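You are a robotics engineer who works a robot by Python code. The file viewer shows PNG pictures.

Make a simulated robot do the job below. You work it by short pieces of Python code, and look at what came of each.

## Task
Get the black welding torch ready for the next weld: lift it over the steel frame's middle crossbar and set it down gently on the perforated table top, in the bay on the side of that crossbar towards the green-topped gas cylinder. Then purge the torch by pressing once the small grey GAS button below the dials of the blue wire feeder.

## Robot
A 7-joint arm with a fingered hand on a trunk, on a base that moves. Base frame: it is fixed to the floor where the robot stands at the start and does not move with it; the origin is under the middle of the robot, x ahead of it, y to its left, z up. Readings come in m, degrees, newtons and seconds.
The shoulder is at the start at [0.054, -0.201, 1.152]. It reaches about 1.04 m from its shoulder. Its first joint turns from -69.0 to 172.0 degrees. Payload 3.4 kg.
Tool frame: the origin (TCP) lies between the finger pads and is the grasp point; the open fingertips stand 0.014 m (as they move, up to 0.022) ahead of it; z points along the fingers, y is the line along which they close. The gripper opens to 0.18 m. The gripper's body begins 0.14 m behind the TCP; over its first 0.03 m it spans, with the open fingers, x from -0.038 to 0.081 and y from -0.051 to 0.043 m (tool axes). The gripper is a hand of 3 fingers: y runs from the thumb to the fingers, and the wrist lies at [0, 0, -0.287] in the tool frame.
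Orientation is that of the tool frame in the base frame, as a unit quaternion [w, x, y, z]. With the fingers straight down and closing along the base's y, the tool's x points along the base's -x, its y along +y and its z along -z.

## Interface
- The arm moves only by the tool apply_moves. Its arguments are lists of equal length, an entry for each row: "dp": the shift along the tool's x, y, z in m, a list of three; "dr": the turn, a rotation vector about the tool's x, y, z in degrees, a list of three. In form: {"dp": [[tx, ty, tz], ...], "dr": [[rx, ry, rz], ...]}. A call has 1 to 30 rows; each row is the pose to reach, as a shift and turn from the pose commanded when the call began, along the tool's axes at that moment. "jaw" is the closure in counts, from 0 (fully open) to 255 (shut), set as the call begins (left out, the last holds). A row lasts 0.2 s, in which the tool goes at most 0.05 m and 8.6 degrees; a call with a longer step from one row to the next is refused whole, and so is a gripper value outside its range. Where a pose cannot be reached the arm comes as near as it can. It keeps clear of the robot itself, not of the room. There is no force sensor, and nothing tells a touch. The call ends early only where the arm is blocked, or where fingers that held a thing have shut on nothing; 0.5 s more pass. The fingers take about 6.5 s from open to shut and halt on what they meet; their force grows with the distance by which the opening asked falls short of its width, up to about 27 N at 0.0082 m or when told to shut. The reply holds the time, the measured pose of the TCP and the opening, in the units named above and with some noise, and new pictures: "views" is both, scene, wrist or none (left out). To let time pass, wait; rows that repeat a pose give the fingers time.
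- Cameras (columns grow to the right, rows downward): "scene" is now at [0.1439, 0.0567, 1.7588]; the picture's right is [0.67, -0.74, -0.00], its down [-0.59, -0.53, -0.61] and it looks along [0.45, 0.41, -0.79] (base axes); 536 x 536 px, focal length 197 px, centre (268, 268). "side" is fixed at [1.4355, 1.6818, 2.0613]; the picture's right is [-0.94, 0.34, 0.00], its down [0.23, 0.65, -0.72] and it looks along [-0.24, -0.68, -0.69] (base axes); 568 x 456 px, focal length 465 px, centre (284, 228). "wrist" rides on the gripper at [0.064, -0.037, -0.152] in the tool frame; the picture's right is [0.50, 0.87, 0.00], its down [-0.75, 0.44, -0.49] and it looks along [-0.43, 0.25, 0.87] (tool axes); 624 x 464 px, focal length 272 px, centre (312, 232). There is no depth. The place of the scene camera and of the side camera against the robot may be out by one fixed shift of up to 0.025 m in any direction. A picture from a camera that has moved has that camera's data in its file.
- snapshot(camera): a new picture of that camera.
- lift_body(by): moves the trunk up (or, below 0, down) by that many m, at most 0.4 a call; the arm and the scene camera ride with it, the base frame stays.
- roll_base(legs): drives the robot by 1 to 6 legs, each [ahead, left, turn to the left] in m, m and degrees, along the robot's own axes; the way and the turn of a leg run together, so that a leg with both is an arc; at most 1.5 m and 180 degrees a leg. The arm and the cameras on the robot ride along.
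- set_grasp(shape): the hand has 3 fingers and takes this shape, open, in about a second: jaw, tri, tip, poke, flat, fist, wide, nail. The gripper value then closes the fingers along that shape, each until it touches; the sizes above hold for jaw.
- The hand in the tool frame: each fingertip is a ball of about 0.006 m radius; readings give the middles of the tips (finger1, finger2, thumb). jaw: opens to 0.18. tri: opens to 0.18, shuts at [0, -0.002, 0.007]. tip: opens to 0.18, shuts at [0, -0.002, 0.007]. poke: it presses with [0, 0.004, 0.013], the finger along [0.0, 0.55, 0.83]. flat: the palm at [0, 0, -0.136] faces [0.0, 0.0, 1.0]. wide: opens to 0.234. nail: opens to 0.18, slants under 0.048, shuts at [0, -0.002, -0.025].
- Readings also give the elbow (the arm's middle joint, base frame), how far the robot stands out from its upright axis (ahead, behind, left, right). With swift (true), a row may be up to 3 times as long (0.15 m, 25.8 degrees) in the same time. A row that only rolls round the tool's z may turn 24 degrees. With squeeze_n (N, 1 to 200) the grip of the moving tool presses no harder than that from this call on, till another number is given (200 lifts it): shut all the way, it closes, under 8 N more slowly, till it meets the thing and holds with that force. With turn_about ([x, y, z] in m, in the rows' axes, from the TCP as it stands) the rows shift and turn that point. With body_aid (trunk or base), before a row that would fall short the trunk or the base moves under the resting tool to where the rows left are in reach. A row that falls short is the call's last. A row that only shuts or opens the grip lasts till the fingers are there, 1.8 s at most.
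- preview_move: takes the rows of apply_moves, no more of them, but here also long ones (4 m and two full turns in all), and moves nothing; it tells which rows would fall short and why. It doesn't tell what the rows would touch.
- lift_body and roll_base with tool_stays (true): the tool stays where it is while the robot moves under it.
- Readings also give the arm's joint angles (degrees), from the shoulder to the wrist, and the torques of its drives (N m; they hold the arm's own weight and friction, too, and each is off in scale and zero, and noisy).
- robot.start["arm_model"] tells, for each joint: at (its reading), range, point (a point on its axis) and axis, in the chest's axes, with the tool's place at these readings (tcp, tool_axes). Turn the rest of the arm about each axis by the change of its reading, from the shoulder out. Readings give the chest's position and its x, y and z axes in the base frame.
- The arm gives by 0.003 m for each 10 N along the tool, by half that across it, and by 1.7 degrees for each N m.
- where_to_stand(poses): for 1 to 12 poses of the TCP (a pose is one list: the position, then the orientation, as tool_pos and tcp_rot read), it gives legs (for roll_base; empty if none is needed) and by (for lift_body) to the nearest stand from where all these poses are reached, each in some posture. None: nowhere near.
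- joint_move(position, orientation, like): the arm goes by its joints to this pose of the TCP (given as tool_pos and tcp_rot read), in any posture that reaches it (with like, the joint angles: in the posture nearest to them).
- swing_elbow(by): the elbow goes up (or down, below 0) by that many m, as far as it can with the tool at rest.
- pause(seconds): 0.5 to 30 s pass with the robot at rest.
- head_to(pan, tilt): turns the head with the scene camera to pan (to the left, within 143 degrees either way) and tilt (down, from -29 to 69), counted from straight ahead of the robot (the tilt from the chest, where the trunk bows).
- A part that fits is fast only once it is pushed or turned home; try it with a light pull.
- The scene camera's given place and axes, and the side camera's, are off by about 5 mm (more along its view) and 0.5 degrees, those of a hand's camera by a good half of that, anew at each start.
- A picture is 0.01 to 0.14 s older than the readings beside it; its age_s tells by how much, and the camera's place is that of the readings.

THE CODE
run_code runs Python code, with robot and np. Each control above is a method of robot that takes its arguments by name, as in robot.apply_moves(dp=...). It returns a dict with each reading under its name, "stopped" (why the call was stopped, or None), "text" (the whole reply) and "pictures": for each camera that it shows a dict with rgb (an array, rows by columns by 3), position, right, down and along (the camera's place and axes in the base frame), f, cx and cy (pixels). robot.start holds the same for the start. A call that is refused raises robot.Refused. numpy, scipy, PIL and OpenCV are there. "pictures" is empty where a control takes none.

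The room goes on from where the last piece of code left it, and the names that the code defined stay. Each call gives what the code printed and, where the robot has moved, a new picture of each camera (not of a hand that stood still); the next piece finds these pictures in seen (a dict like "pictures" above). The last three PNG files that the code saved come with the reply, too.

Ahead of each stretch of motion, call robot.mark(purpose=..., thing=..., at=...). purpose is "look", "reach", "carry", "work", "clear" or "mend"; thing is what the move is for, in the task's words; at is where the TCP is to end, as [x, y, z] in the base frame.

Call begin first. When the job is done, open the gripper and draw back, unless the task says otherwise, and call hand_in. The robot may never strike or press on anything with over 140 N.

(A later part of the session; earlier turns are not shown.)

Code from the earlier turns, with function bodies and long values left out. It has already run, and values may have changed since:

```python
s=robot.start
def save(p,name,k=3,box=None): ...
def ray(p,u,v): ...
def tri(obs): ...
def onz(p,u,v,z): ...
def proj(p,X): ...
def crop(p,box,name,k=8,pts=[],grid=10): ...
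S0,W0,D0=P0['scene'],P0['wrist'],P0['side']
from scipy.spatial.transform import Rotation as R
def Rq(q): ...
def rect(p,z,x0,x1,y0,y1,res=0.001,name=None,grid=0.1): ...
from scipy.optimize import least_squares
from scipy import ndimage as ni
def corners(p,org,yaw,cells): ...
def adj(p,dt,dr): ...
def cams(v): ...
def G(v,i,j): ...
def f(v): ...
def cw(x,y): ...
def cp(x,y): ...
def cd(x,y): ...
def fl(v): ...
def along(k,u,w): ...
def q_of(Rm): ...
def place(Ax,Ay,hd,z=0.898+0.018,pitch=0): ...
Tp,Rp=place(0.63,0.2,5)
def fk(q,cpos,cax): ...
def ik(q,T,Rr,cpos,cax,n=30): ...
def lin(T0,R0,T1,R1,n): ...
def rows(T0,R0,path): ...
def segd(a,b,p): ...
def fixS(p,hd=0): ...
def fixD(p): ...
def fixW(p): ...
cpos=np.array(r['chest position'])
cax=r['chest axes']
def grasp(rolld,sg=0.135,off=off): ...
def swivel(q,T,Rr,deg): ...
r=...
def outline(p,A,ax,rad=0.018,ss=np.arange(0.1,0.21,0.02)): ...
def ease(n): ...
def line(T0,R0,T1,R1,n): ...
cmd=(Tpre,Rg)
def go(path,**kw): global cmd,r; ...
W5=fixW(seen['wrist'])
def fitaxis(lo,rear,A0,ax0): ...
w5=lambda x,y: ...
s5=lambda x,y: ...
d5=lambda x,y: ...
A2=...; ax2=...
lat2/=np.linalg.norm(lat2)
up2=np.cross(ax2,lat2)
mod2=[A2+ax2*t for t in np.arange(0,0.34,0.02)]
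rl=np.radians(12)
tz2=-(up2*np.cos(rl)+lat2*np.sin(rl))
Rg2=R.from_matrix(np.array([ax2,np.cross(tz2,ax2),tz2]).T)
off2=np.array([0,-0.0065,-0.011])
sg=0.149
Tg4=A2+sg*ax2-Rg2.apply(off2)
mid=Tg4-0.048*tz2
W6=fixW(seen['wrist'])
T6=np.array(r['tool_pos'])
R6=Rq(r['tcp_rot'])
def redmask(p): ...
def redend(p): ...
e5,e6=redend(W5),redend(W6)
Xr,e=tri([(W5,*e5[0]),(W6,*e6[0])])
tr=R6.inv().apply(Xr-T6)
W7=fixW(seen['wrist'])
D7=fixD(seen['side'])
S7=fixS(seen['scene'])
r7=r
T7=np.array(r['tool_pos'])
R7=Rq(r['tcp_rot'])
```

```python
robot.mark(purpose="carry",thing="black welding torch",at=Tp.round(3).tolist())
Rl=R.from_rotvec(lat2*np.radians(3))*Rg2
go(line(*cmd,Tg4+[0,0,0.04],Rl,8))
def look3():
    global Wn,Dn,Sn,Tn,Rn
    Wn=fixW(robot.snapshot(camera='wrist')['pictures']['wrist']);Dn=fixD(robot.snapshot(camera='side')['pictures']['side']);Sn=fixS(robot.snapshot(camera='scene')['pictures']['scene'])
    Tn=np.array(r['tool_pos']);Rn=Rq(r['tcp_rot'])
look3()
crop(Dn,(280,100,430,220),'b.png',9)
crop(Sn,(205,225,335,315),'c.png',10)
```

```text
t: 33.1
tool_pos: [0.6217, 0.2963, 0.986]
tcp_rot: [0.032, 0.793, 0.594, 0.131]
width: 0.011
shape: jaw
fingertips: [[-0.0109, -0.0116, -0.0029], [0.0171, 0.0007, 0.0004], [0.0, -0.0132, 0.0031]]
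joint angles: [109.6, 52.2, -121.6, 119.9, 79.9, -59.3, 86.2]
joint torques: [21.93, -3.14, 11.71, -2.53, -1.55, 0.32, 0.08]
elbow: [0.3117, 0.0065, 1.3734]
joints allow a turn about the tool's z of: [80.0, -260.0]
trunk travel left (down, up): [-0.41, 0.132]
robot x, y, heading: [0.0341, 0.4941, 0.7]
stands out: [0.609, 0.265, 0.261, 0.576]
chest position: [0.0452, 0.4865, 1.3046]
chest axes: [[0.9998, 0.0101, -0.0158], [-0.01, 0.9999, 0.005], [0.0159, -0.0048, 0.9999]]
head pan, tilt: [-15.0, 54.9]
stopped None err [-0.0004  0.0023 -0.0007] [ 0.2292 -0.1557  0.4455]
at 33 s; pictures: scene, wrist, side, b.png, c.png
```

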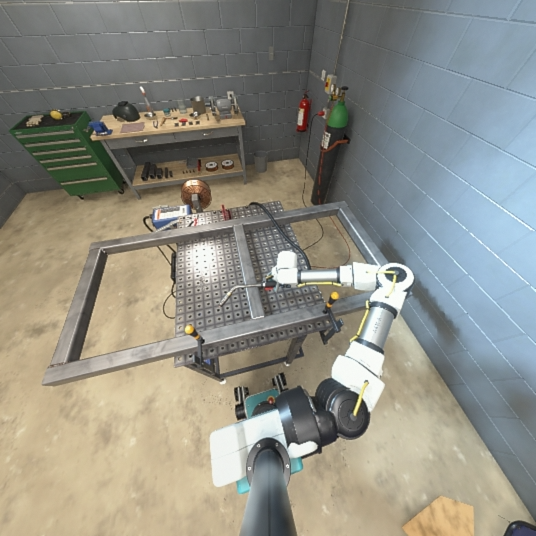

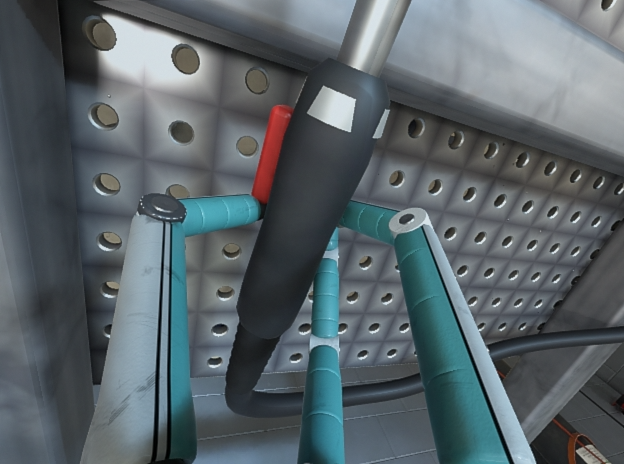

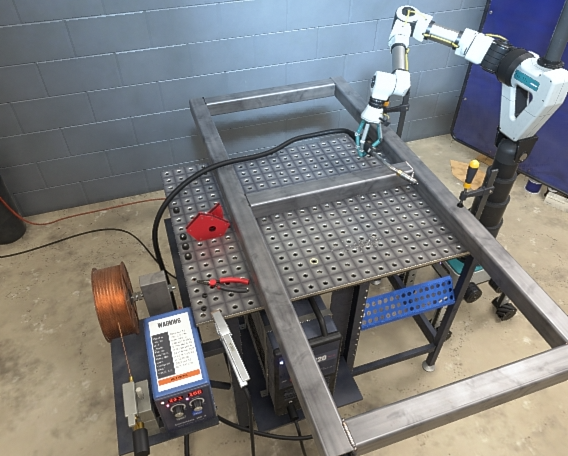

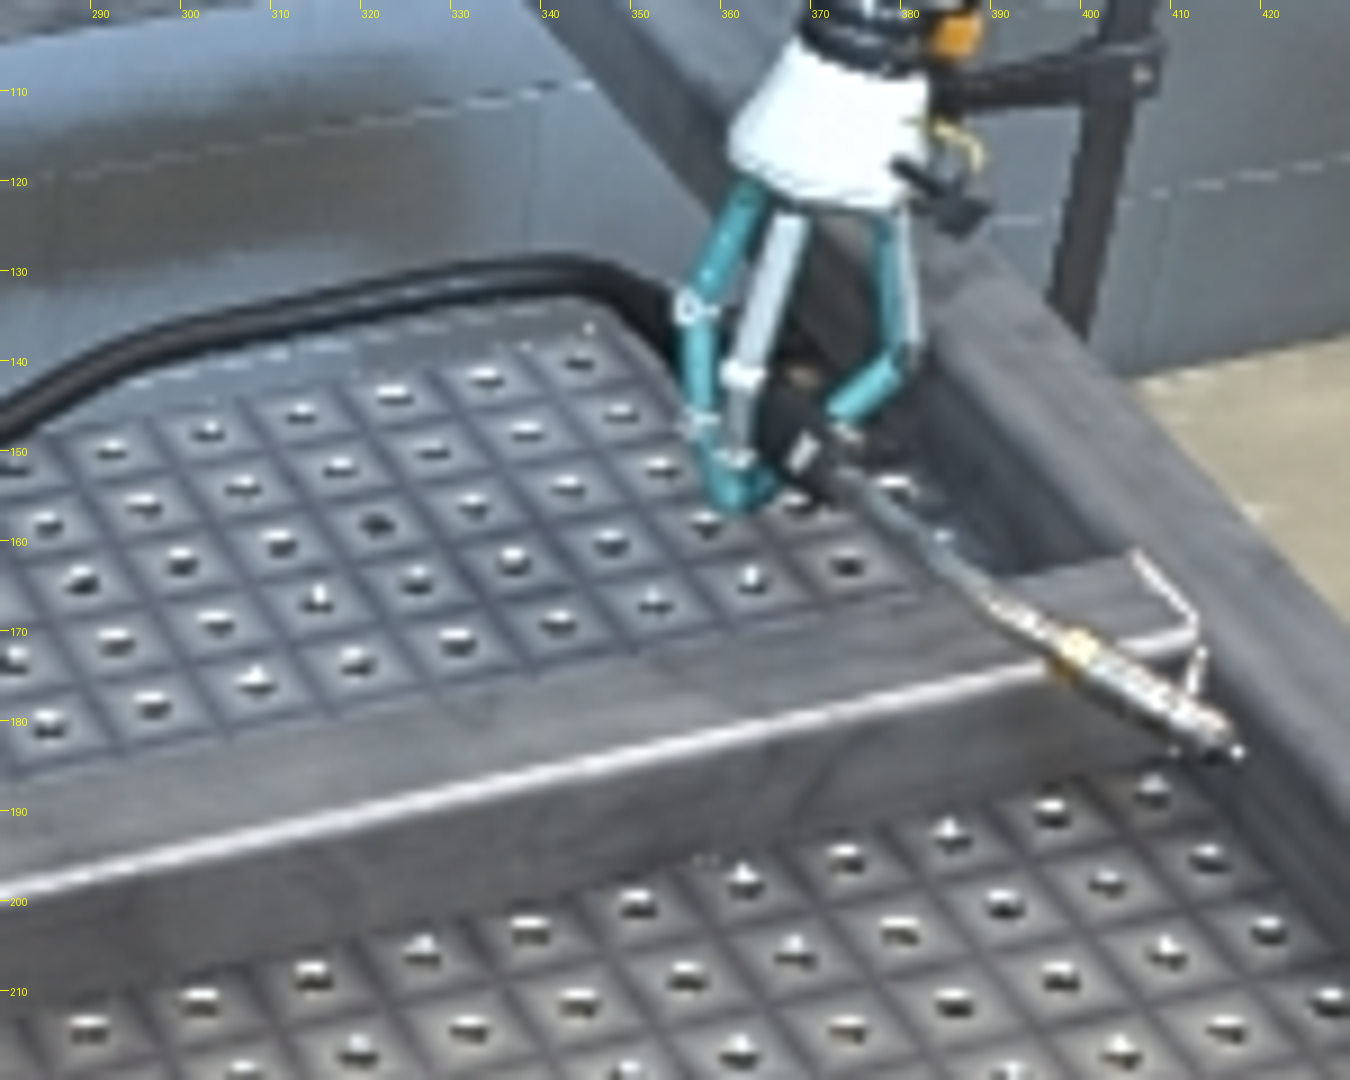

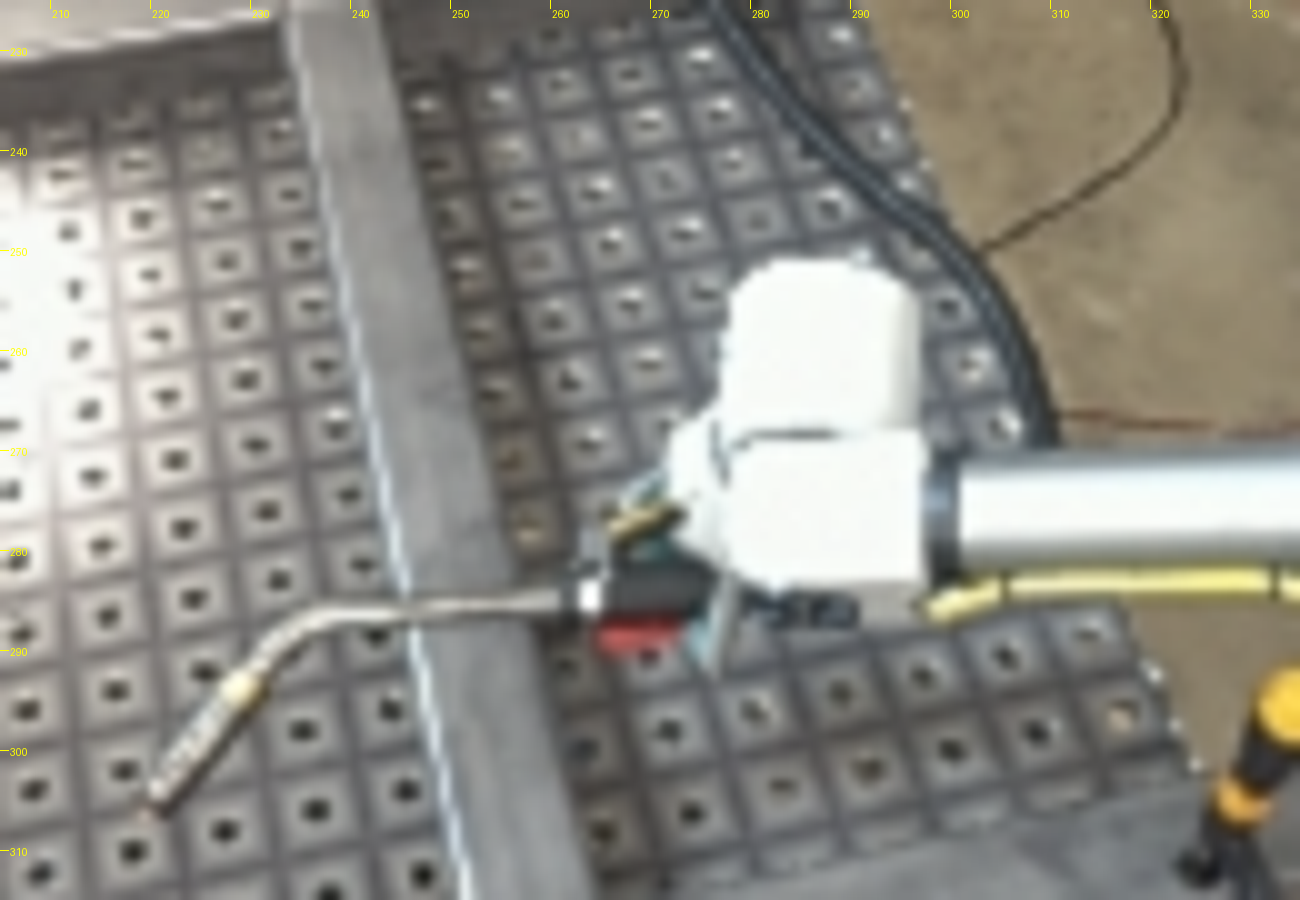

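```python
dd=lambda x,y:(Dn,280+x/9,100+y/9); ss=lambda x,y:(Sn,205+x/10,225+y/10)
tipn=tri([dd(1222,743),ss(155,805)]);ringn=tri([dd(1073,653),ss(240,690)]);print(tipn,ringn)
A3,ax3=fitaxis([(Wn,383,0),(Wn,360,67),(Wn,310,183),(Wn,258,335),ss(400,608),ss(550,598),dd(860,480),dd(950,560)],[(Wn,240,397,0)],A2,ax2)
def report(A3,ax3,tip=None):
    l=np.cross([0,0,1],ax3);l/=np.linalg.norm(l);M=np.array([ax3,l,np.cross(ax3,l)]).T
    sgn=(Tn-A3)@ax3;print('s',sgn,'axis in tool',Rn.inv().apply(A3+sgn*ax3-Tn),Rn.inv().apply(ax3))
    if tip is not None:print('tip',(tip-A3)@M)
report(A3,ax3,tipn[0])
crop(Wn,(130,0,470,440),'a.png',3,[A3+ax3*t for t in np.arange(0,0.3,0.02)]+outline(Wn,A3,ax3,0.017))
```

```text
(array([0.5483, 0.5805, 1.0264]), array([0.001, 0.001])) (array([0.5894, 0.5297, 1.045 ]), array([0.0003, 0.0003]))
[0.5914 0.1416 0.9921] [86.7236 10.357 ] [ 0.82  2.26 -4.8  -1.37  0.59  0.3   0.06  0.06 -2.86 -1.05]
s 0.15255668073367157 axis in tool [-0.0046 -0.012  -0.0382] [ 0.9787 -0.1973 -0.0564]
tip [ 0.4348  0.0681 -0.0446]
at 33 s; pictures: a.png
```

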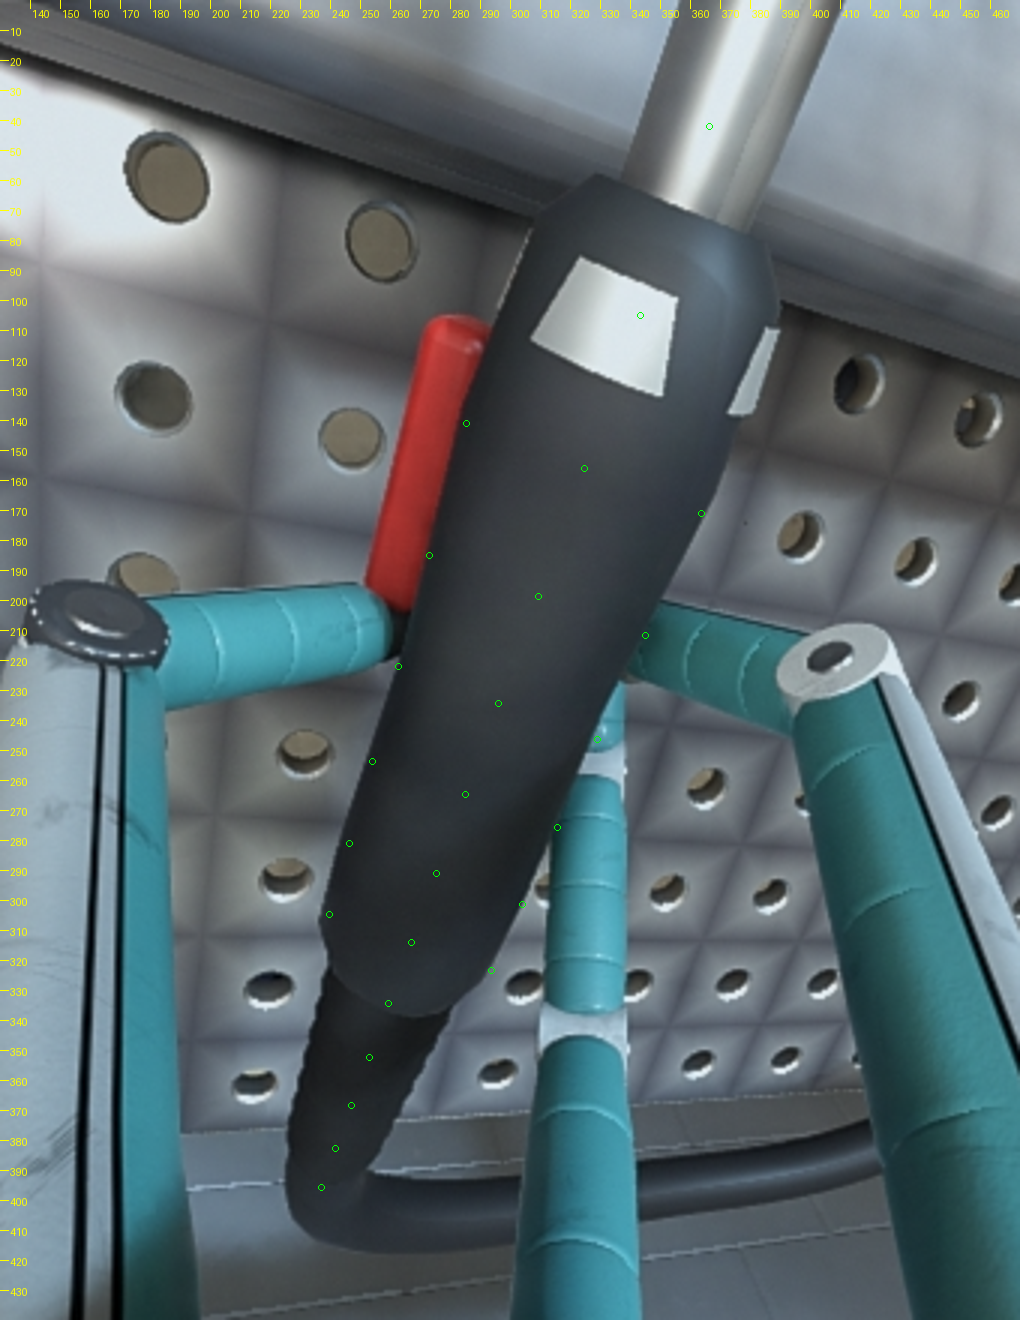

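```python
def Rhand(hd,pitch=0,roll=0):
    h,p,rl=np.radians([hd,pitch,roll]);a=np.array([np.cos(h)*np.cos(p),np.sin(h)*np.cos(p),np.sin(p)]);l=np.array([-np.sin(h),np.cos(h),0]);u=np.cross(a,l)
    z=-(u*np.cos(rl)+l*np.sin(rl));return R.from_matrix(np.array([a,np.cross(z,a),z]).T)
def hv(h): return np.array([np.cos(np.radians(h)),np.sin(np.radians(h)),0])
print(np.degrees((Rhand(74.25,9.5,12)*cmd[1].inv()).magnitude()))
Ah=cmd[0]-0.152*hv(80)
path=[]
for t in ease(16):
    path.append((Ah+np.array([0.015,0.012,0])*t+0.152*hv(80-48*t),Rhand(74.25-48*t,9.5-6*t,12-8*t)))
print(path[-1][0]);print(robot.preview_move(**rows(*cmd,path))['text'])
robot.mark(purpose="carry",thing="black welding torch",at=[0.77,0.21,0.91])
go(path)
look3()
crop(Dn,(230,90,430,220),'b.png',7)
crop(Sn,(205,195,335,315),'c.png',10)
```

```text
0.012289064131991946
[0.7396 0.2369 0.9867]
every row is in reach
fingertips at the last pose, as now bent (base frame): [[0.725, 0.242, 0.988], [0.755, 0.244, 0.988], [0.734, 0.248, 0.983]]
t: 37.1
tool_pos: [0.7412, 0.2376, 0.9865]
tcp_rot: [0.027, 0.97, 0.237, 0.038]
width: 0.0098
shape: jaw
fingertips: [[-0.012, -0.0117, -0.0022], [0.0201, 0.0012, -0.0014], [0.0, -0.0132, 0.0031]]
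joint angles: [104.5, 35.1, -117.7, 81.4, 99.2, -70.4, 106.2]
joint torques: [28.17, -0.92, 9.26, -4.93, -0.57, -1.14, 0.7]
elbow: [0.3902, 0.0976, 1.3686]
joints allow a turn about the tool's z of: [70.0, -270.0]
trunk travel left (down, up): [-0.41, 0.132]
robot x, y, heading: [0.0341, 0.4941, 0.7]
stands out: [0.749, 0.264, 0.261, 0.49]
chest position: [0.0474, 0.4882, 1.3047]
chest axes: [[0.9998, 0.0101, -0.0173], [-0.01, 0.9999, 0.0042], [0.0174, -0.0041, 0.9998]]
head pan, tilt: [-15.0, 54.9]
stopped None err [ 0.0016  0.0007 -0.0002] [-0.044  -0.0172  1.3308]
at 38 s; pictures: scene, wrist, side, b.png, c.png
```

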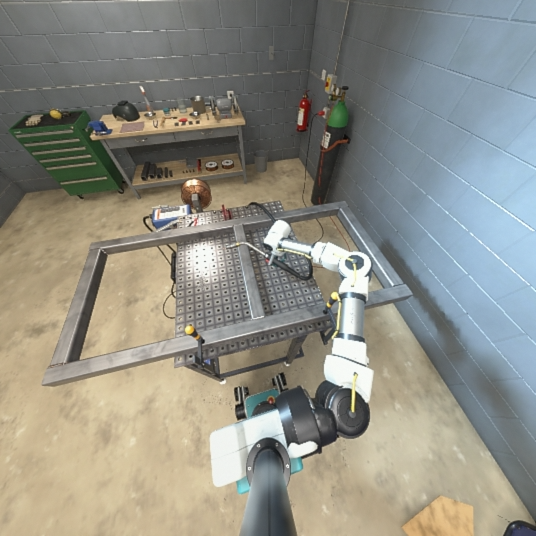

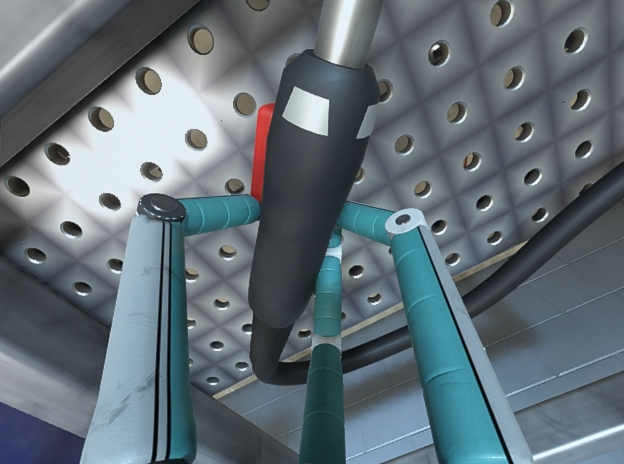

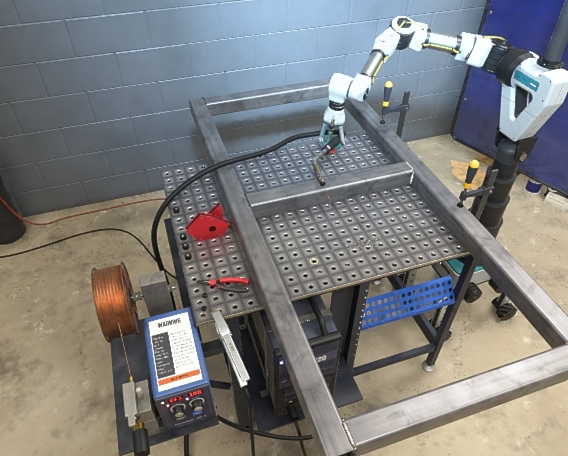

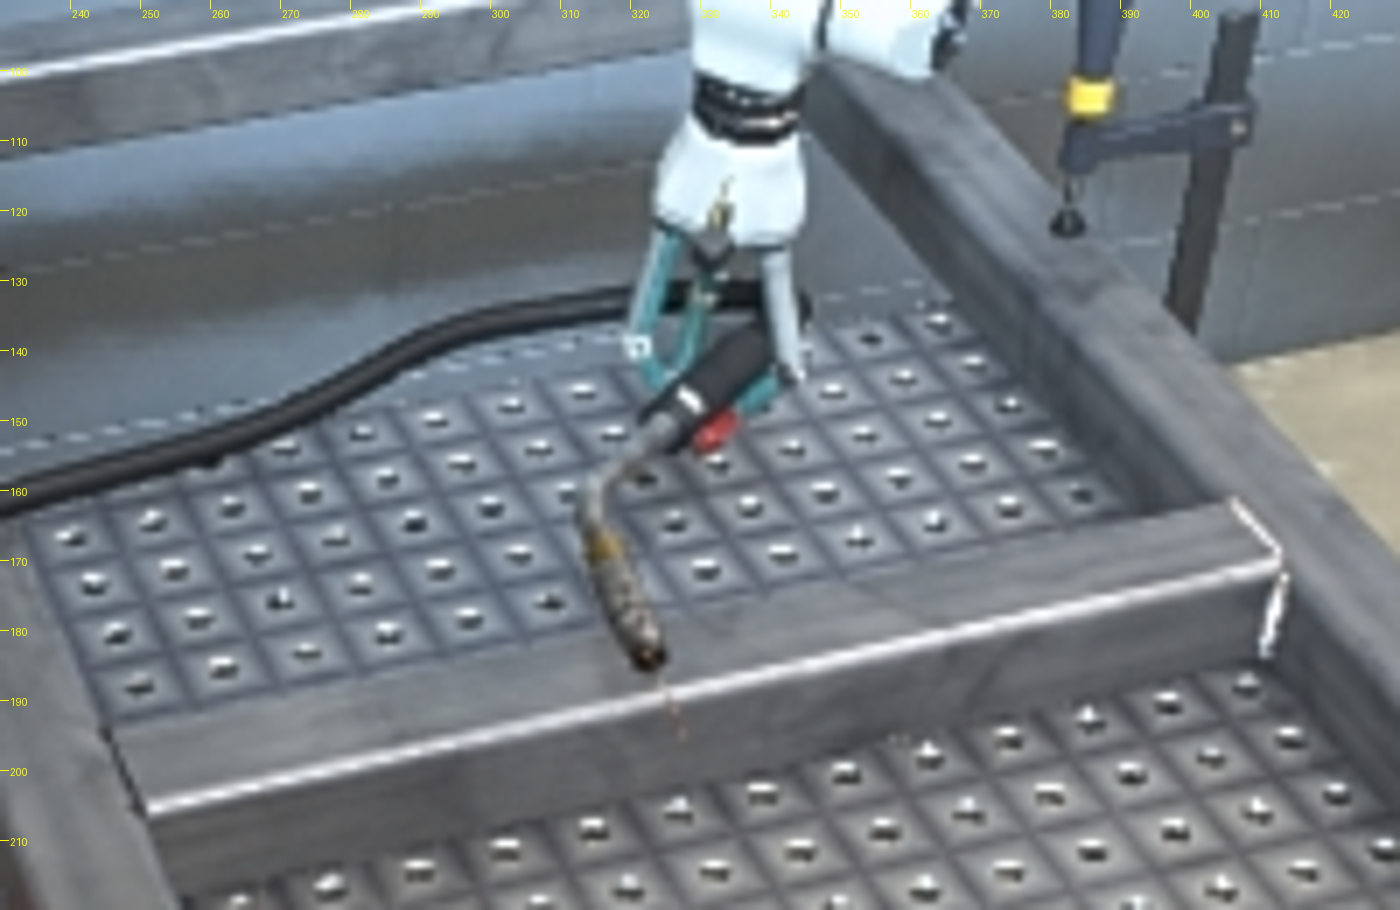

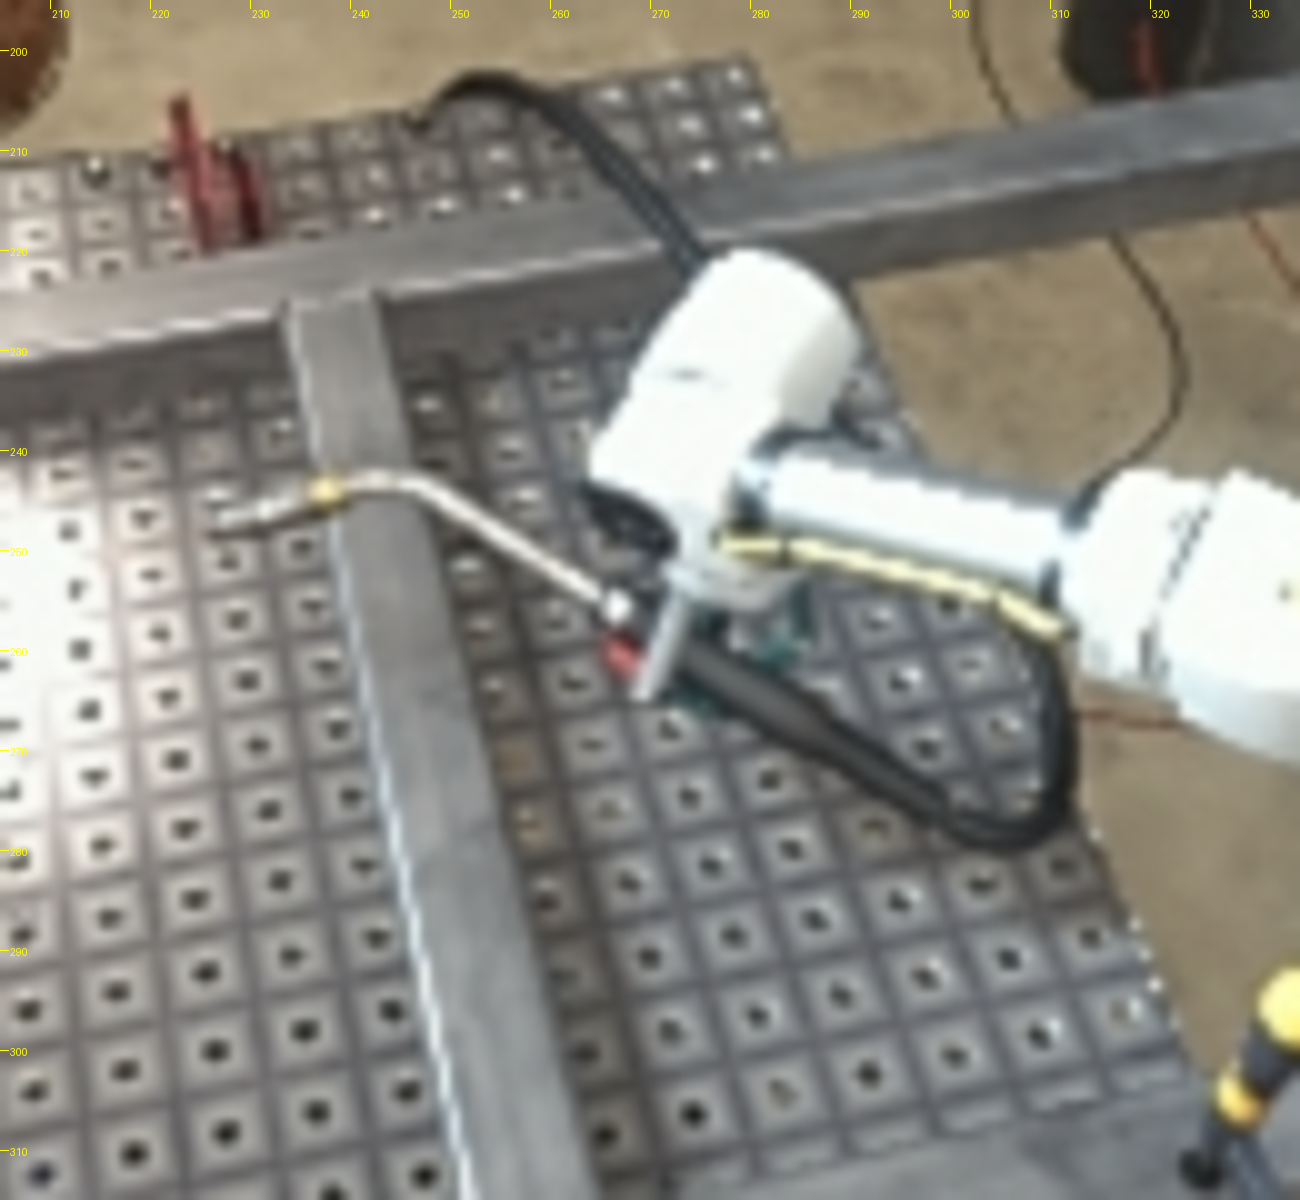

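```python
W9,D9,S9,r9=Wn,Dn,Sn,r
dd=lambda x,y:(Dn,230+x/7,90+y/7); ss=lambda x,y:(Sn,205+x/10,195+y/10)
tipn=tri([dd(650,657),ss(215,522)]);print(tipn)
A4,ax4=fitaxis([(Wn,353,0),(Wn,341,60),(Wn,303,185),(Wn,273,320),ss(440,500),ss(590,595),ss(800,720),dd(655,440),dd(610,480)],[(*ss(938,806),0)],A3,ax3)
report(A4,ax4,tipn[0])
# no-load samples
smp=[([128.5,21.6,-71.3,93.8,125.1,-115.1,-4.6],[18.7,-0.6,7.05,-4.88,-0.88,-0.07,-0.16],s['chest axes']),
([111.5,26.6,-80.0,107.9,114.1,-101.9,-4.5],[19.9,-0.6,8.4,-4.1,-0.96,-0.03,-0.13],cax),
([129.5,61.4,-131.3,135.7,78.4,-61.2,95.8],[13.52,-7.34,8.12,-2.93,-1.06,0.04,-0.2],cax),
([104.4,57.8,-122.9,126.1,62.1,-56.9,98.7],[17.14,-2.82,8.74,-0.79,-1.03,0.01,-0.12],cax),
([111.9,53.1,-118.0,113.4,96.3,-62.2,76.6],[18.51,-4.83,8.81,-2.98,-0.84,0.22,-0.19],cax),
([104.7,53.5,-122.9,118.7,74.8,-53.2,87.1],[17.74,-3.54,8.78,-1.85,-1.04,0.21,-0.11],cax)]
def reg(q,ca):
    p,Rc,P,Aa=fk(q,cpos,ca)
    ms=[((P[1]+P[3])/2,3),(P[3],3),((P[3]+P[5])/2,4),(P[5],5),(P[5]+0.05*Aa[5],5),(p+Rc.apply([0,0,-0.17]),7)]
    Y=np.zeros((7,len(ms)+7))
    for k,(c,n) in enumerate(ms):
        for j in range(n): Y[j,k]=Aa[j]@np.cross(c-P[j],[0,0,9.81])
    Y[:,len(ms):]=np.eye(7);return Y
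Ys=[reg(q,c) for q,_,c in smp];sig=np.array([.3,.3,.2,.15,.05,.05,.04])
so=least_squares(lambda v:np.r_[np.concatenate([((Y@v[:13])*(1+v[13:])-t)/sig for Y,(_,t,_) in zip(Ys,smp)]),v[13:]/0.05,v[6:13]/(4*sig),v[:6]/3],np.zeros(20));gv=so.x
print(gv,np.abs(so.fun).max())
def wrench(q,t,pt=[0,-0.008,-0.035]):
    p,Rc,P,Aa=fk(q,cpos,cax);c=p+Rc.apply(pt)
    J=np.vstack([np.cross(Aa,c-P).T,Aa.T]);d=np.array(t)/(1+gv[13:])-reg(q,cax)@gv[:13]
    return np.linalg.lstsq(np.vstack([-J.T/sig[:,None],np.diag([0,0,0,5,5,0])]),np.r_[d/sig,np.zeros(6)],rcond=None)[0].round(2)
print(wrench(r7['joint angles'],r7['joint torques']))
print(wrench([109.6,52.2,-121.6,119.9,79.9,-59.3,86.2],[21.93,-3.14,11.71,-2.53,-1.55,0.32,0.08]))
print(wrench(r['joint angles'],r['joint torques']))
crop(D0,(120,110,380,330),'a.png',5);crop(D9,(120,110,380,330),'b.png',5)
rect(S9,0.96,0.35,1.5,-0.15,0.65,name='c.png')
```

```text
(array([0.8816, 0.5022, 1.0509]), array([0.0022, 0.0022]))
[0.6329 0.1508 0.9919] [-135.3562  -11.3558] [ 0.75 -2.55  3.16 -1.36 -0.24  0.07 -0.17  0.22 -0.02 -0.    0.  ]
s -0.1342306981957973 axis in tool [-0.0084 -0.0095 -0.0332] [-0.9475  0.2771  0.1593]
tip [-0.4271 -0.0752 -0.0256]
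[ 0.9359  1.8621  1.6704  0.9086 -0.1284  0.73   -0.8367 -0.8446 -0.5557 -1.062  -0.0214 -0.0489 -0.1497  0.0001 -0.0207 -0.0268  0.0555 -0.0044
  0.006   0.0022] 1.8798655740893842
[ 1.06 -0.57 -8.19  0.05 -0.01  0.03]
[ 1.31  0.4  -7.59 -0.07  0.16  0.23]
[ 4.88  1.27 -8.15 -0.07 -0.1   0.89]
at 38 s; pictures: a.png, b.png, c.png
```

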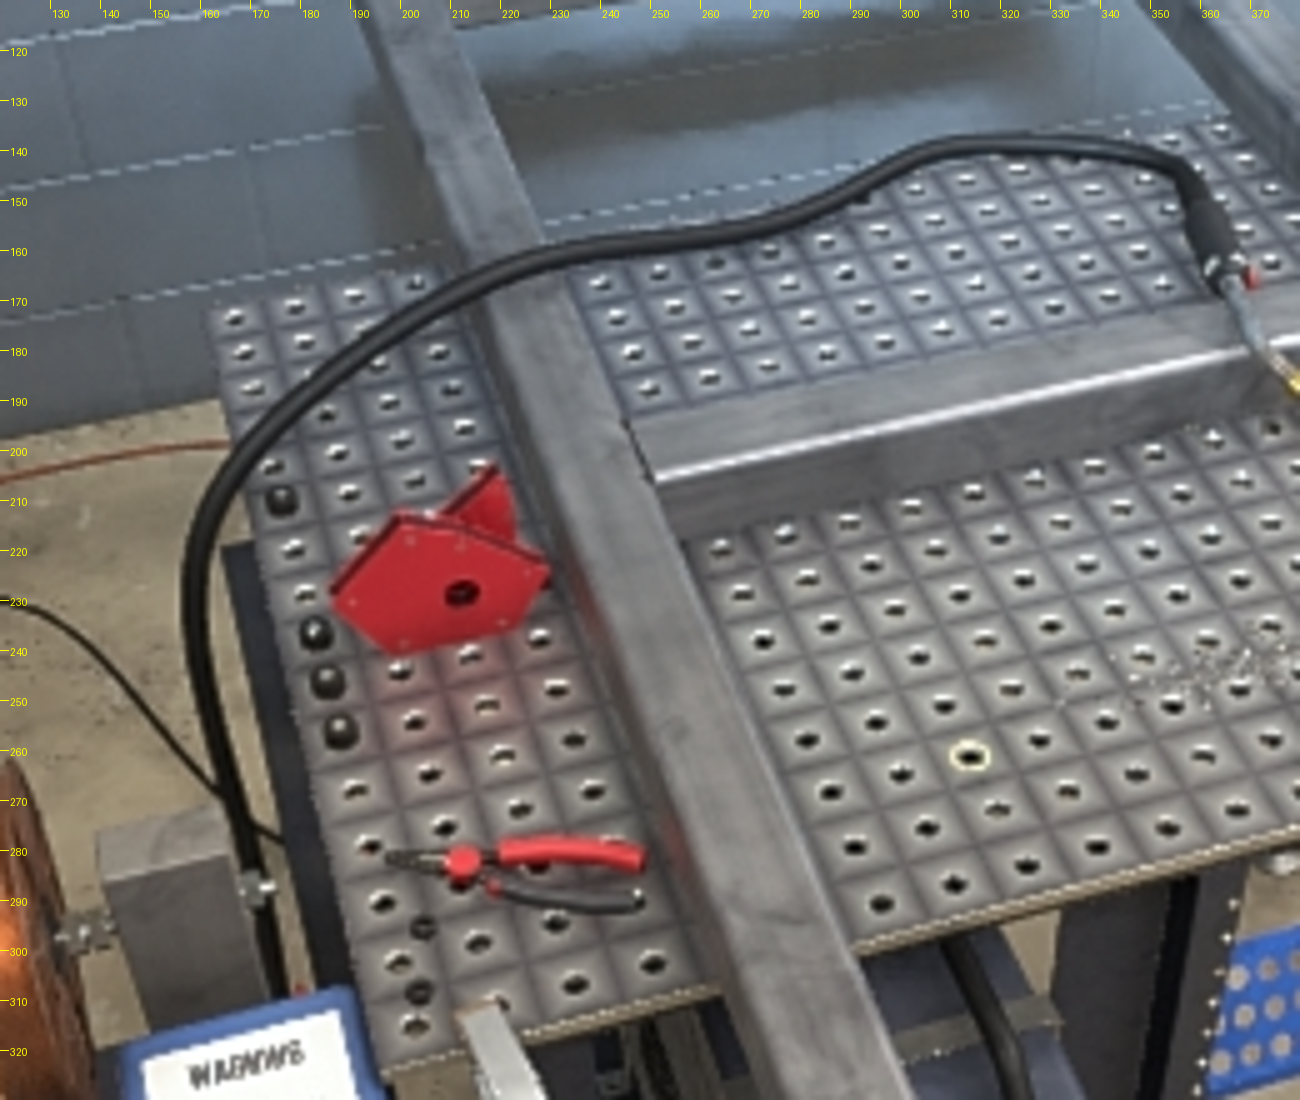

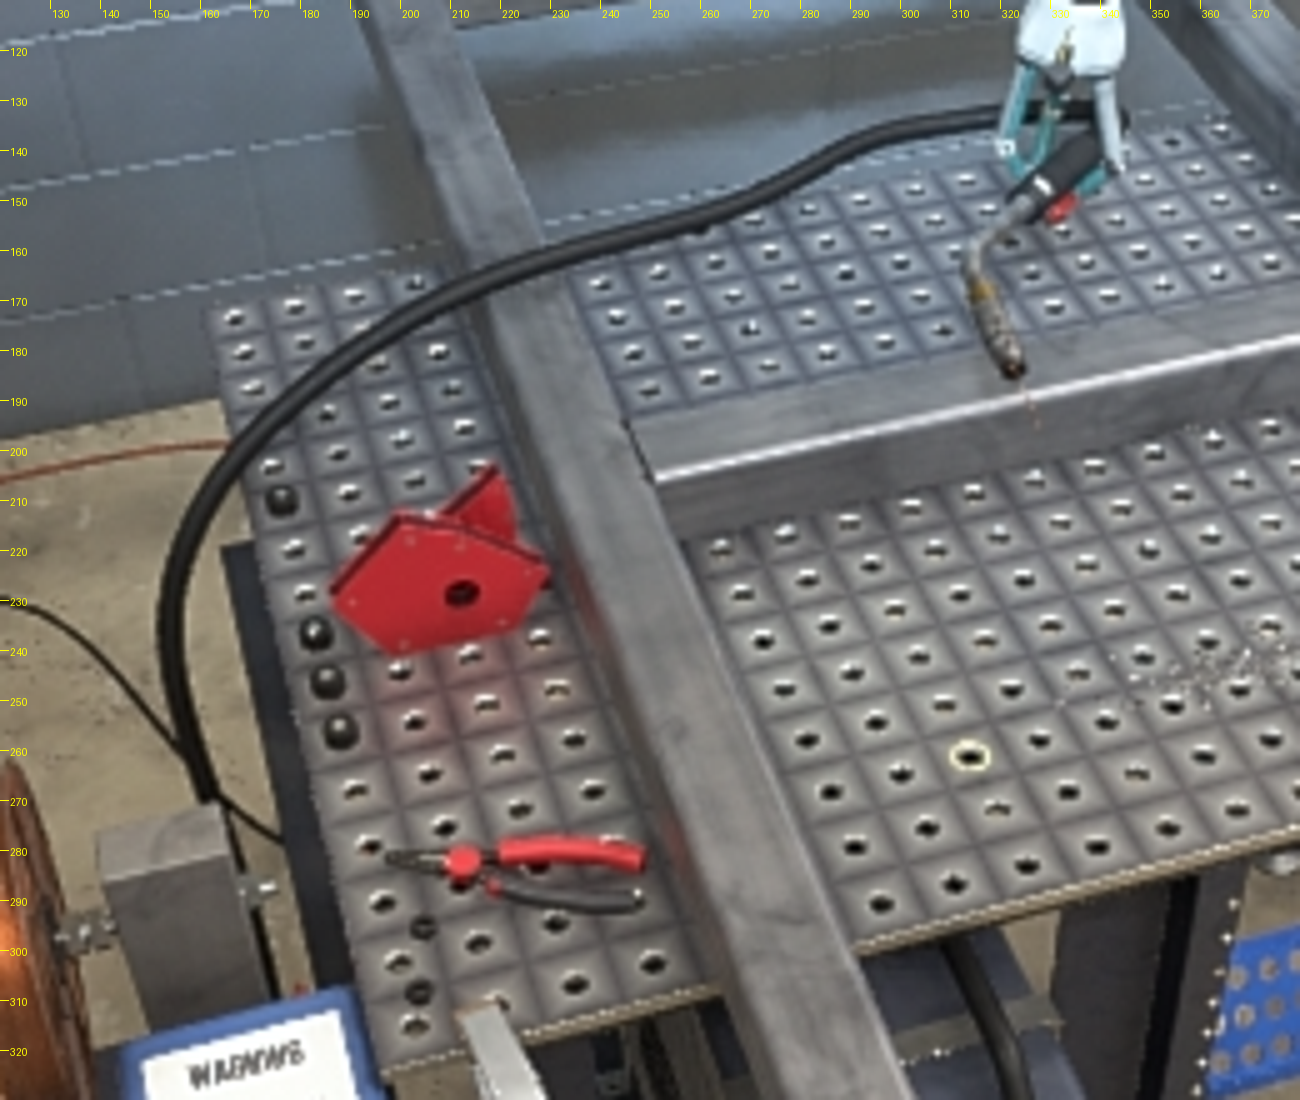

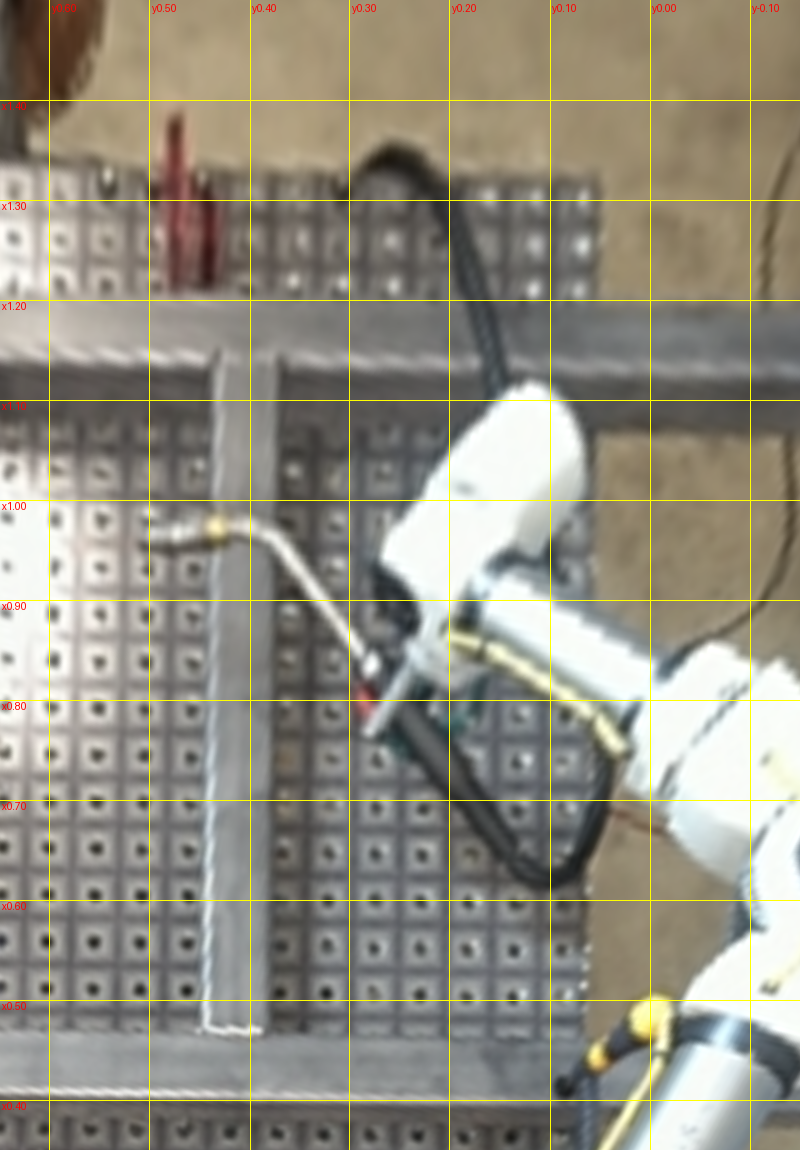

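```python
from scipy.interpolate import splprep,splev
H=np.array([(0.561,0.164),(0.553,0.135),(0.56,0.105),(0.585,0.08),(0.63,0.055),(0.68,0.037),(0.73,0.032),(0.78,0.04),(0.83,0.06),(0.9,0.085),(1.0,0.118),(1.15,0.16),(1.3,0.2),(1.42,0.24)])
tck,_=splprep(H.T,s=0.00002);c=np.array(splev(np.linspace(0,1,3000),tck)).T
sl_=np.r_[0,np.cumsum(np.linalg.norm(np.diff(c,axis=0),axis=1))];ds=0.01
cs=np.c_[np.interp(np.arange(0,sl_[-1],ds),sl_,c[:,0]),np.interp(np.arange(0,sl_[-1],ds),sl_,c[:,1])]
th=np.unwrap(np.arctan2(*np.diff(cs,axis=0).T[::-1]));k0=np.diff(np.r_[np.radians(71-180),th])
def shoot(Axy,hd,F,M,EI,pre):
    # F,M: what the hose puts on the torch at A
    p=np.array(Axy,float);t=np.radians(hd-180);out=[p.copy()]
    for i,k in enumerate(k0):
        d=p-Axy;m=M-(d[0]*F[1]-d[1]*F[0])
        t+=k+m*ds/EI+(pre/15 if i<15 else 0)
        pn=p+ds*np.array([np.cos(t),np.sin(t)])
        if pn[0]>1.15:
            p=p+(pn-p)*(1.15-p[0])/(pn[0]-p[0]);out.append(p);break
        p=pn;out.append(p)
    d=p-Axy;out=np.array(out)
    return out,M-(d[0]*F[1]-d[1]*F[0]),t,np.linalg.norm(np.diff(out,axis=0),axis=1).sum()
def solve(Axy,hd,Fx,EI,pre):
    def g(v):
        o,m,t,L=shoot(Axy,hd,[Fx,v[0]],v[1],EI,pre);return [(o[-1,1]-0.16)*10,m+EI/0.25*(t-np.radians(15))]
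    so=least_squares(g,[0.3*Fx,0.2]);o,m,t,L=shoot(Axy,hd,[Fx,so.x[0]],so.x[1],EI,pre)
    rr=-0.145*hv(hd);return so.x[0],so.x[1],so.x[1]+rr[0]*so.x[0]-rr[1]*Fx,L,o[:,1].min(),o[:,0].min()
for EI in (0.03,0.06,0.1):
  for pre in (0,-0.2):
    print('EI',EI,pre,'s1',np.round(solve([0.591,0.145],86,1.3,EI,pre),3),'s2',np.round(solve([0.633,0.148],45,4.9,EI,pre),3))
    for a,h in (([0.72,0.08],25),([0.69,0.14],15),([0.66,0.21],5),([0.86,0.08],135),([0.9,0.13],142)):
        print('     ',a,h,np.round(solve(a,h,1.3,EI,pre),3))
```

```text
EI 0.03 0 s1 [0.165 0.082 0.269 0.619 0.061 0.59 ] s2 [ 1.832 -0.834 -0.519  0.97   0.104  0.084]
      [0.72, 0.08] 25 [ 0.879  0.251  0.216  0.592 -0.027  0.692]
      [0.69, 0.14] 15 [ 1.162  0.252  0.138  0.97  -0.093  0.656]
      [0.66, 0.21] 5 [ 0.574  0.148  0.081  0.97  -0.184  0.611]
      [0.86, 0.08] 135 [ 0.473 -0.013  0.169  0.326  0.052  0.86 ]
      [0.9, 0.13] 142 [3.482 0.283 0.797 0.749 0.118 0.874]
EI 0.03 -0.2 s1 [2.375 0.365 0.529 0.97  0.099 0.59 ] s2 [ 0.616 -0.15   0.289  0.97   0.039 -0.077]
      [0.72, 0.08] 25 [ 0.452 -0.046 -0.026  0.97  -0.196  0.183]
      [0.69, 0.14] 15 [ 0.522 -0.007 -0.032  0.97  -0.17   0.145]
      [0.66, 0.21] 5 [ 0.633  0.169  0.094  0.97  -0.193  0.609]
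      [0.86, 0.08] 135 [ 1.903 -0.351 -0.022  0.97  -0.082  0.756]
      [0.9, 0.13] 142 [4.057 0.398 0.978 0.628 0.119 0.881]
EI 0.06 0 s1 [-1.673  0.133  0.338  0.97   0.073  0.197] s2 [4.727 0.81  0.828 0.97  0.082 0.62 ]
      [0.72, 0.08] 25 [ 1.276 -0.658 -0.746  0.97   0.002 -0.048]
      [0.69, 0.14] 15 [ 1.375 -0.712 -0.856  0.97   0.101 -0.065]
      [0.66, 0.21] 5 [ 1.648 -0.788 -1.01   0.97   0.16  -0.036]
      [0.86, 0.08] 135 [ 0.401 -0.087  0.088  0.328  0.051  0.86 ]
      [0.9, 0.13] 142 [-0.426 -0.223 -0.155  0.268  0.103  0.9  ]
EI 0.06 -0.2 s1 [-0.993  0.048  0.246  0.97   0.028  0.589] s2 [ 0.788  0.005  0.427  0.97  -0.073  0.364]
      [0.72, 0.08] 25 [ 1.265 -0.675 -0.762  0.97   0.027 -0.037]
      [0.69, 0.14] 15 [ 1.455 -0.743 -0.898  0.97   0.12  -0.027]
      [0.66, 0.21] 5 [ 1.604 -0.762 -0.977  0.97   0.161 -0.022]
      [0.86, 0.08] 135 [ 0.714 -0.     0.206  0.329  0.051  0.86 ]
      [0.9, 0.13] 142 [-0.035 -0.128 -0.016  0.268  0.103  0.9  ]
EI 0.1 0 s1 [-2.561  0.352  0.566  0.97   0.082  0.129] s2 [ 2.184 -0.672 -0.393  0.97  -0.032  0.095]
      [0.72, 0.08] 25 [ 2.242 -1.134 -1.348  0.97   0.003 -0.093]
      [0.69, 0.14] 15 [ 2.169 -1.102 -1.357  0.97   0.087 -0.134]
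      [0.66, 0.21] 5 [ 2.178 -1.083 -1.382  0.97   0.16  -0.154]
      [0.86, 0.08] 135 [-2.014  0.305  0.231  0.97   0.059  0.31 ]
      [0.9, 0.13] 142 [-1.931  0.332  0.227  0.97   0.068  0.338]
EI 0.1 -0.2 s1 [0.256 0.128 0.314 0.637 0.037 0.589] s2 [ 1.886 -0.469 -0.16   0.97  -0.056  0.088]
      [0.72, 0.08] 25 [ 2.154 -1.104 -1.307  0.97   0.021 -0.094]
      [0.69, 0.14] 15 [ 2.108 -1.075 -1.322  0.97   0.103 -0.127]
      [0.66, 0.21] 5 [ 2.156 -1.061 -1.356  0.97   0.16  -0.137]
      [0.86, 0.08] 135 [-2.128  0.29   0.205  0.97   0.057  0.333]
      [0.9, 0.13] 142 [-2.04   0.323  0.206  0.97   0.08   0.359]
at 38 s; pictures: none, as the robot has not moved
```

```python
from scipy.optimize import minimize
N=40;d2=0.02
th2=np.unwrap(np.arctan2(*np.diff(cs[::2],axis=0).T[::-1]))[:N];k2=np.diff(np.r_[np.radians(71-180),th2])
e1=hv(15)[:2];e2=hv(105)[:2];pr=np.array([1.15,0.16])
def solve(Axy,hd,F,EI,pre):
    Axy=np.array(Axy);t0=np.radians(hd-180);kk=k2+np.r_[np.full(8,pre/8),np.zeros(N-8)]
    P_=lambda t:Axy+np.vstack([[0,0],np.cumsum(d2*np.c_[np.cos(t),np.sin(t)],0)])
    def E(t):
        k=np.diff(np.r_[t0,t])-kk;p=P_(t)
        yr=np.interp(1.15,np.maximum.accumulate(p[8:,0]),p[8:,1])
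        return 0.5*EI/d2*k@k-F*(p[-1]@e1)+0.5*400*(yr-0.16)**2
    t=minimize(E,th2+np.radians(hd-71)*np.clip(1-np.arange(N)/12,0,1),method='BFGS',options=dict(gtol=1e-7)).x
    p=P_(t);yr=np.interp(1.15,np.maximum.accumulate(p[8:,0]),p[8:,1])
    m=EI/d2*(np.diff(np.r_[t0,t])-kk);dd_=p[:10]-Axy
    M,Fy,Fx=np.linalg.lstsq(np.c_[np.ones(10),-dd_[:,0],dd_[:,1]],m[:10],rcond=None)[0]
    rr=-0.145*hv(hd)
    return 'F %.1f %.1f MA %.2f Mg %.2f feed %.3f ymin %.3f'%(Fx,Fy,M,M+rr[0]*Fy-rr[1]*Fx,(p[-1]-cs[2*N])@e1,p[:,1].min())
for EI in (0.04,0.08):
  for pre in (0,0.25):
    print('EI',EI,pre,'\n  s1',solve([0.591,0.145],86,1.3,EI,pre),'\n  s2',solve([0.633,0.148],45,5,EI,pre))
    for a,h in (([0.72,0.08],25),([0.69,0.14],15),([0.66,0.21],5),([0.86,0.08],135),([0.9,0.13],142)):
        print('     ',a,h,solve(a,h,1.5,EI,pre))
```

```text
EI 0.04 0 
  s1 F 1.3 0.1 MA 0.08 Mg 0.26 feed 0.070 ymin 0.057 
  s2 F 4.9 1.0 MA 0.47 Mg 0.87 feed 0.093 ymin 0.062
      [0.72, 0.08] 25 F 1.2 1.0 MA 0.28 Mg 0.23 feed 0.089 ymin -0.035
      [0.69, 0.14] 15 F 1.3 0.7 MA 0.28 Mg 0.23 feed 0.063 ymin 0.008
      [0.66, 0.21] 5 F 1.4 0.4 MA 0.28 Mg 0.24 feed 0.026 ymin 0.060
      [0.86, 0.08] 135 F 1.3 0.6 MA -0.03 Mg 0.17 feed 0.360 ymin 0.052
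      [0.9, 0.13] 142 F 1.6 0.2 MA -0.10 Mg 0.06 feed 0.419 ymin 0.104
EI 0.04 0.25 
  s1 F 1.3 0.1 MA 0.03 Mg 0.22 feed 0.074 ymin 0.064 
  s2 F 4.9 0.9 MA 0.42 Mg 0.83 feed 0.095 ymin 0.066
      [0.72, 0.08] 25 F 1.2 0.9 MA 0.24 Mg 0.21 feed 0.100 ymin -0.027
      [0.69, 0.14] 15 F 1.4 0.6 MA 0.25 Mg 0.21 feed 0.073 ymin 0.017
      [0.66, 0.21] 5 F 1.5 0.3 MA 0.24 Mg 0.21 feed 0.037 ymin 0.068
      [0.86, 0.08] 135 F 1.5 0.4 MA -0.09 Mg 0.10 feed 0.361 ymin 0.052
      [0.9, 0.13] 142 F 1.7 -0.1 MA -0.17 Mg -0.03 feed 0.420 ymin 0.104
EI 0.08 0 
  s1 F 1.3 0.1 MA 0.05 Mg 0.24 feed 0.063 ymin 0.048 
  s2 F 4.8 1.3 MA 0.61 Mg 0.97 feed 0.072 ymin 0.042
      [0.72, 0.08] 25 F 0.9 1.2 MA 0.40 Mg 0.29 feed 0.061 ymin -0.053
      [0.69, 0.14] 15 F 1.2 1.0 MA 0.40 Mg 0.30 feed 0.035 ymin -0.010
      [0.66, 0.21] 5 F 1.4 0.7 MA 0.39 Mg 0.31 feed -0.001 ymin 0.044
      [0.86, 0.08] 135 F 1.4 0.4 MA -0.12 Mg 0.07 feed 0.351 ymin 0.051
      [0.9, 0.13] 142 F 1.8 -0.2 MA -0.26 Mg -0.12 feed 0.412 ymin 0.103
EI 0.08 0.25 
  s1 F 1.3 -0.1 MA -0.03 Mg 0.16 feed 0.069 ymin 0.058 
  s2 F 4.9 1.1 MA 0.51 Mg 0.91 feed 0.077 ymin 0.048
      [0.72, 0.08] 25 F 1.0 1.1 MA 0.34 Mg 0.26 feed 0.077 ymin -0.042
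      [0.69, 0.14] 15 F 1.3 0.8 MA 0.34 Mg 0.27 feed 0.051 ymin 0.001
      [0.66, 0.21] 5 F 1.4 0.6 MA 0.34 Mg 0.28 feed 0.015 ymin 0.054
      [0.86, 0.08] 135 F 1.7 0.1 MA -0.25 Mg -0.07 feed 0.353 ymin 0.051
      [0.9, 0.13] 142 F 2.2 -0.7 MA -0.39 Mg -0.28 feed 0.413 ymin 0.103
at 38 s; pictures: none, as the robot has not moved
```

```python
robot.mark(purpose="carry",thing="black welding torch",at=[0.79,0.21,0.913])
go(line(*cmd,np.array([0.737,0.215,0.987]),Rhand(-17,5,1),16))
print(wrench(r['joint angles'],r['joint torques']))
look3()
crop(Dn,(230,90,430,220),'b.png',7)
crop(Sn,(205,195,335,315),'c.png',10)
```

```text
t: 42.3
tool_pos: [0.7404, 0.2159, 0.9875]
tcp_rot: [0.014, 0.989, -0.137, 0.046]
width: 0.0081
shape: jaw
fingertips: [[-0.0144, -0.0106, -0.0026], [0.0263, 0.0025, -0.0034], [0.0, -0.0109, 0.0016]]
joint angles: [105.9, 36.5, -119.9, 81.4, 100.1, -69.6, 147.5]
joint torques: [26.27, -1.52, 8.47, -4.04, 0.06, -1.87, 0.68]
elbow: [0.3828, 0.0879, 1.3736]
joints allow a turn about the tool's z of: [30.0, -320.0]
trunk travel left (down, up): [-0.41, 0.132]
robot x, y, heading: [0.0341, 0.4941, 0.7]
stands out: [0.782, 0.264, 0.261, 0.499]
chest position: [0.0472, 0.4864, 1.3026]
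chest axes: [[0.9998, 0.0101, -0.0179], [-0.01, 0.9999, 0.0044], [0.0179, -0.0042, 0.9998]]
head pan, tilt: [-15.0, 54.9]
stopped None err [0.0034 0.0009 0.0005] [-0.0005 -0.4642  1.28  ]
[ 8.3   0.71 -7.52  0.05 -0.21  0.91]
at 43 s; pictures: scene, wrist, side, b.png, c.png
```

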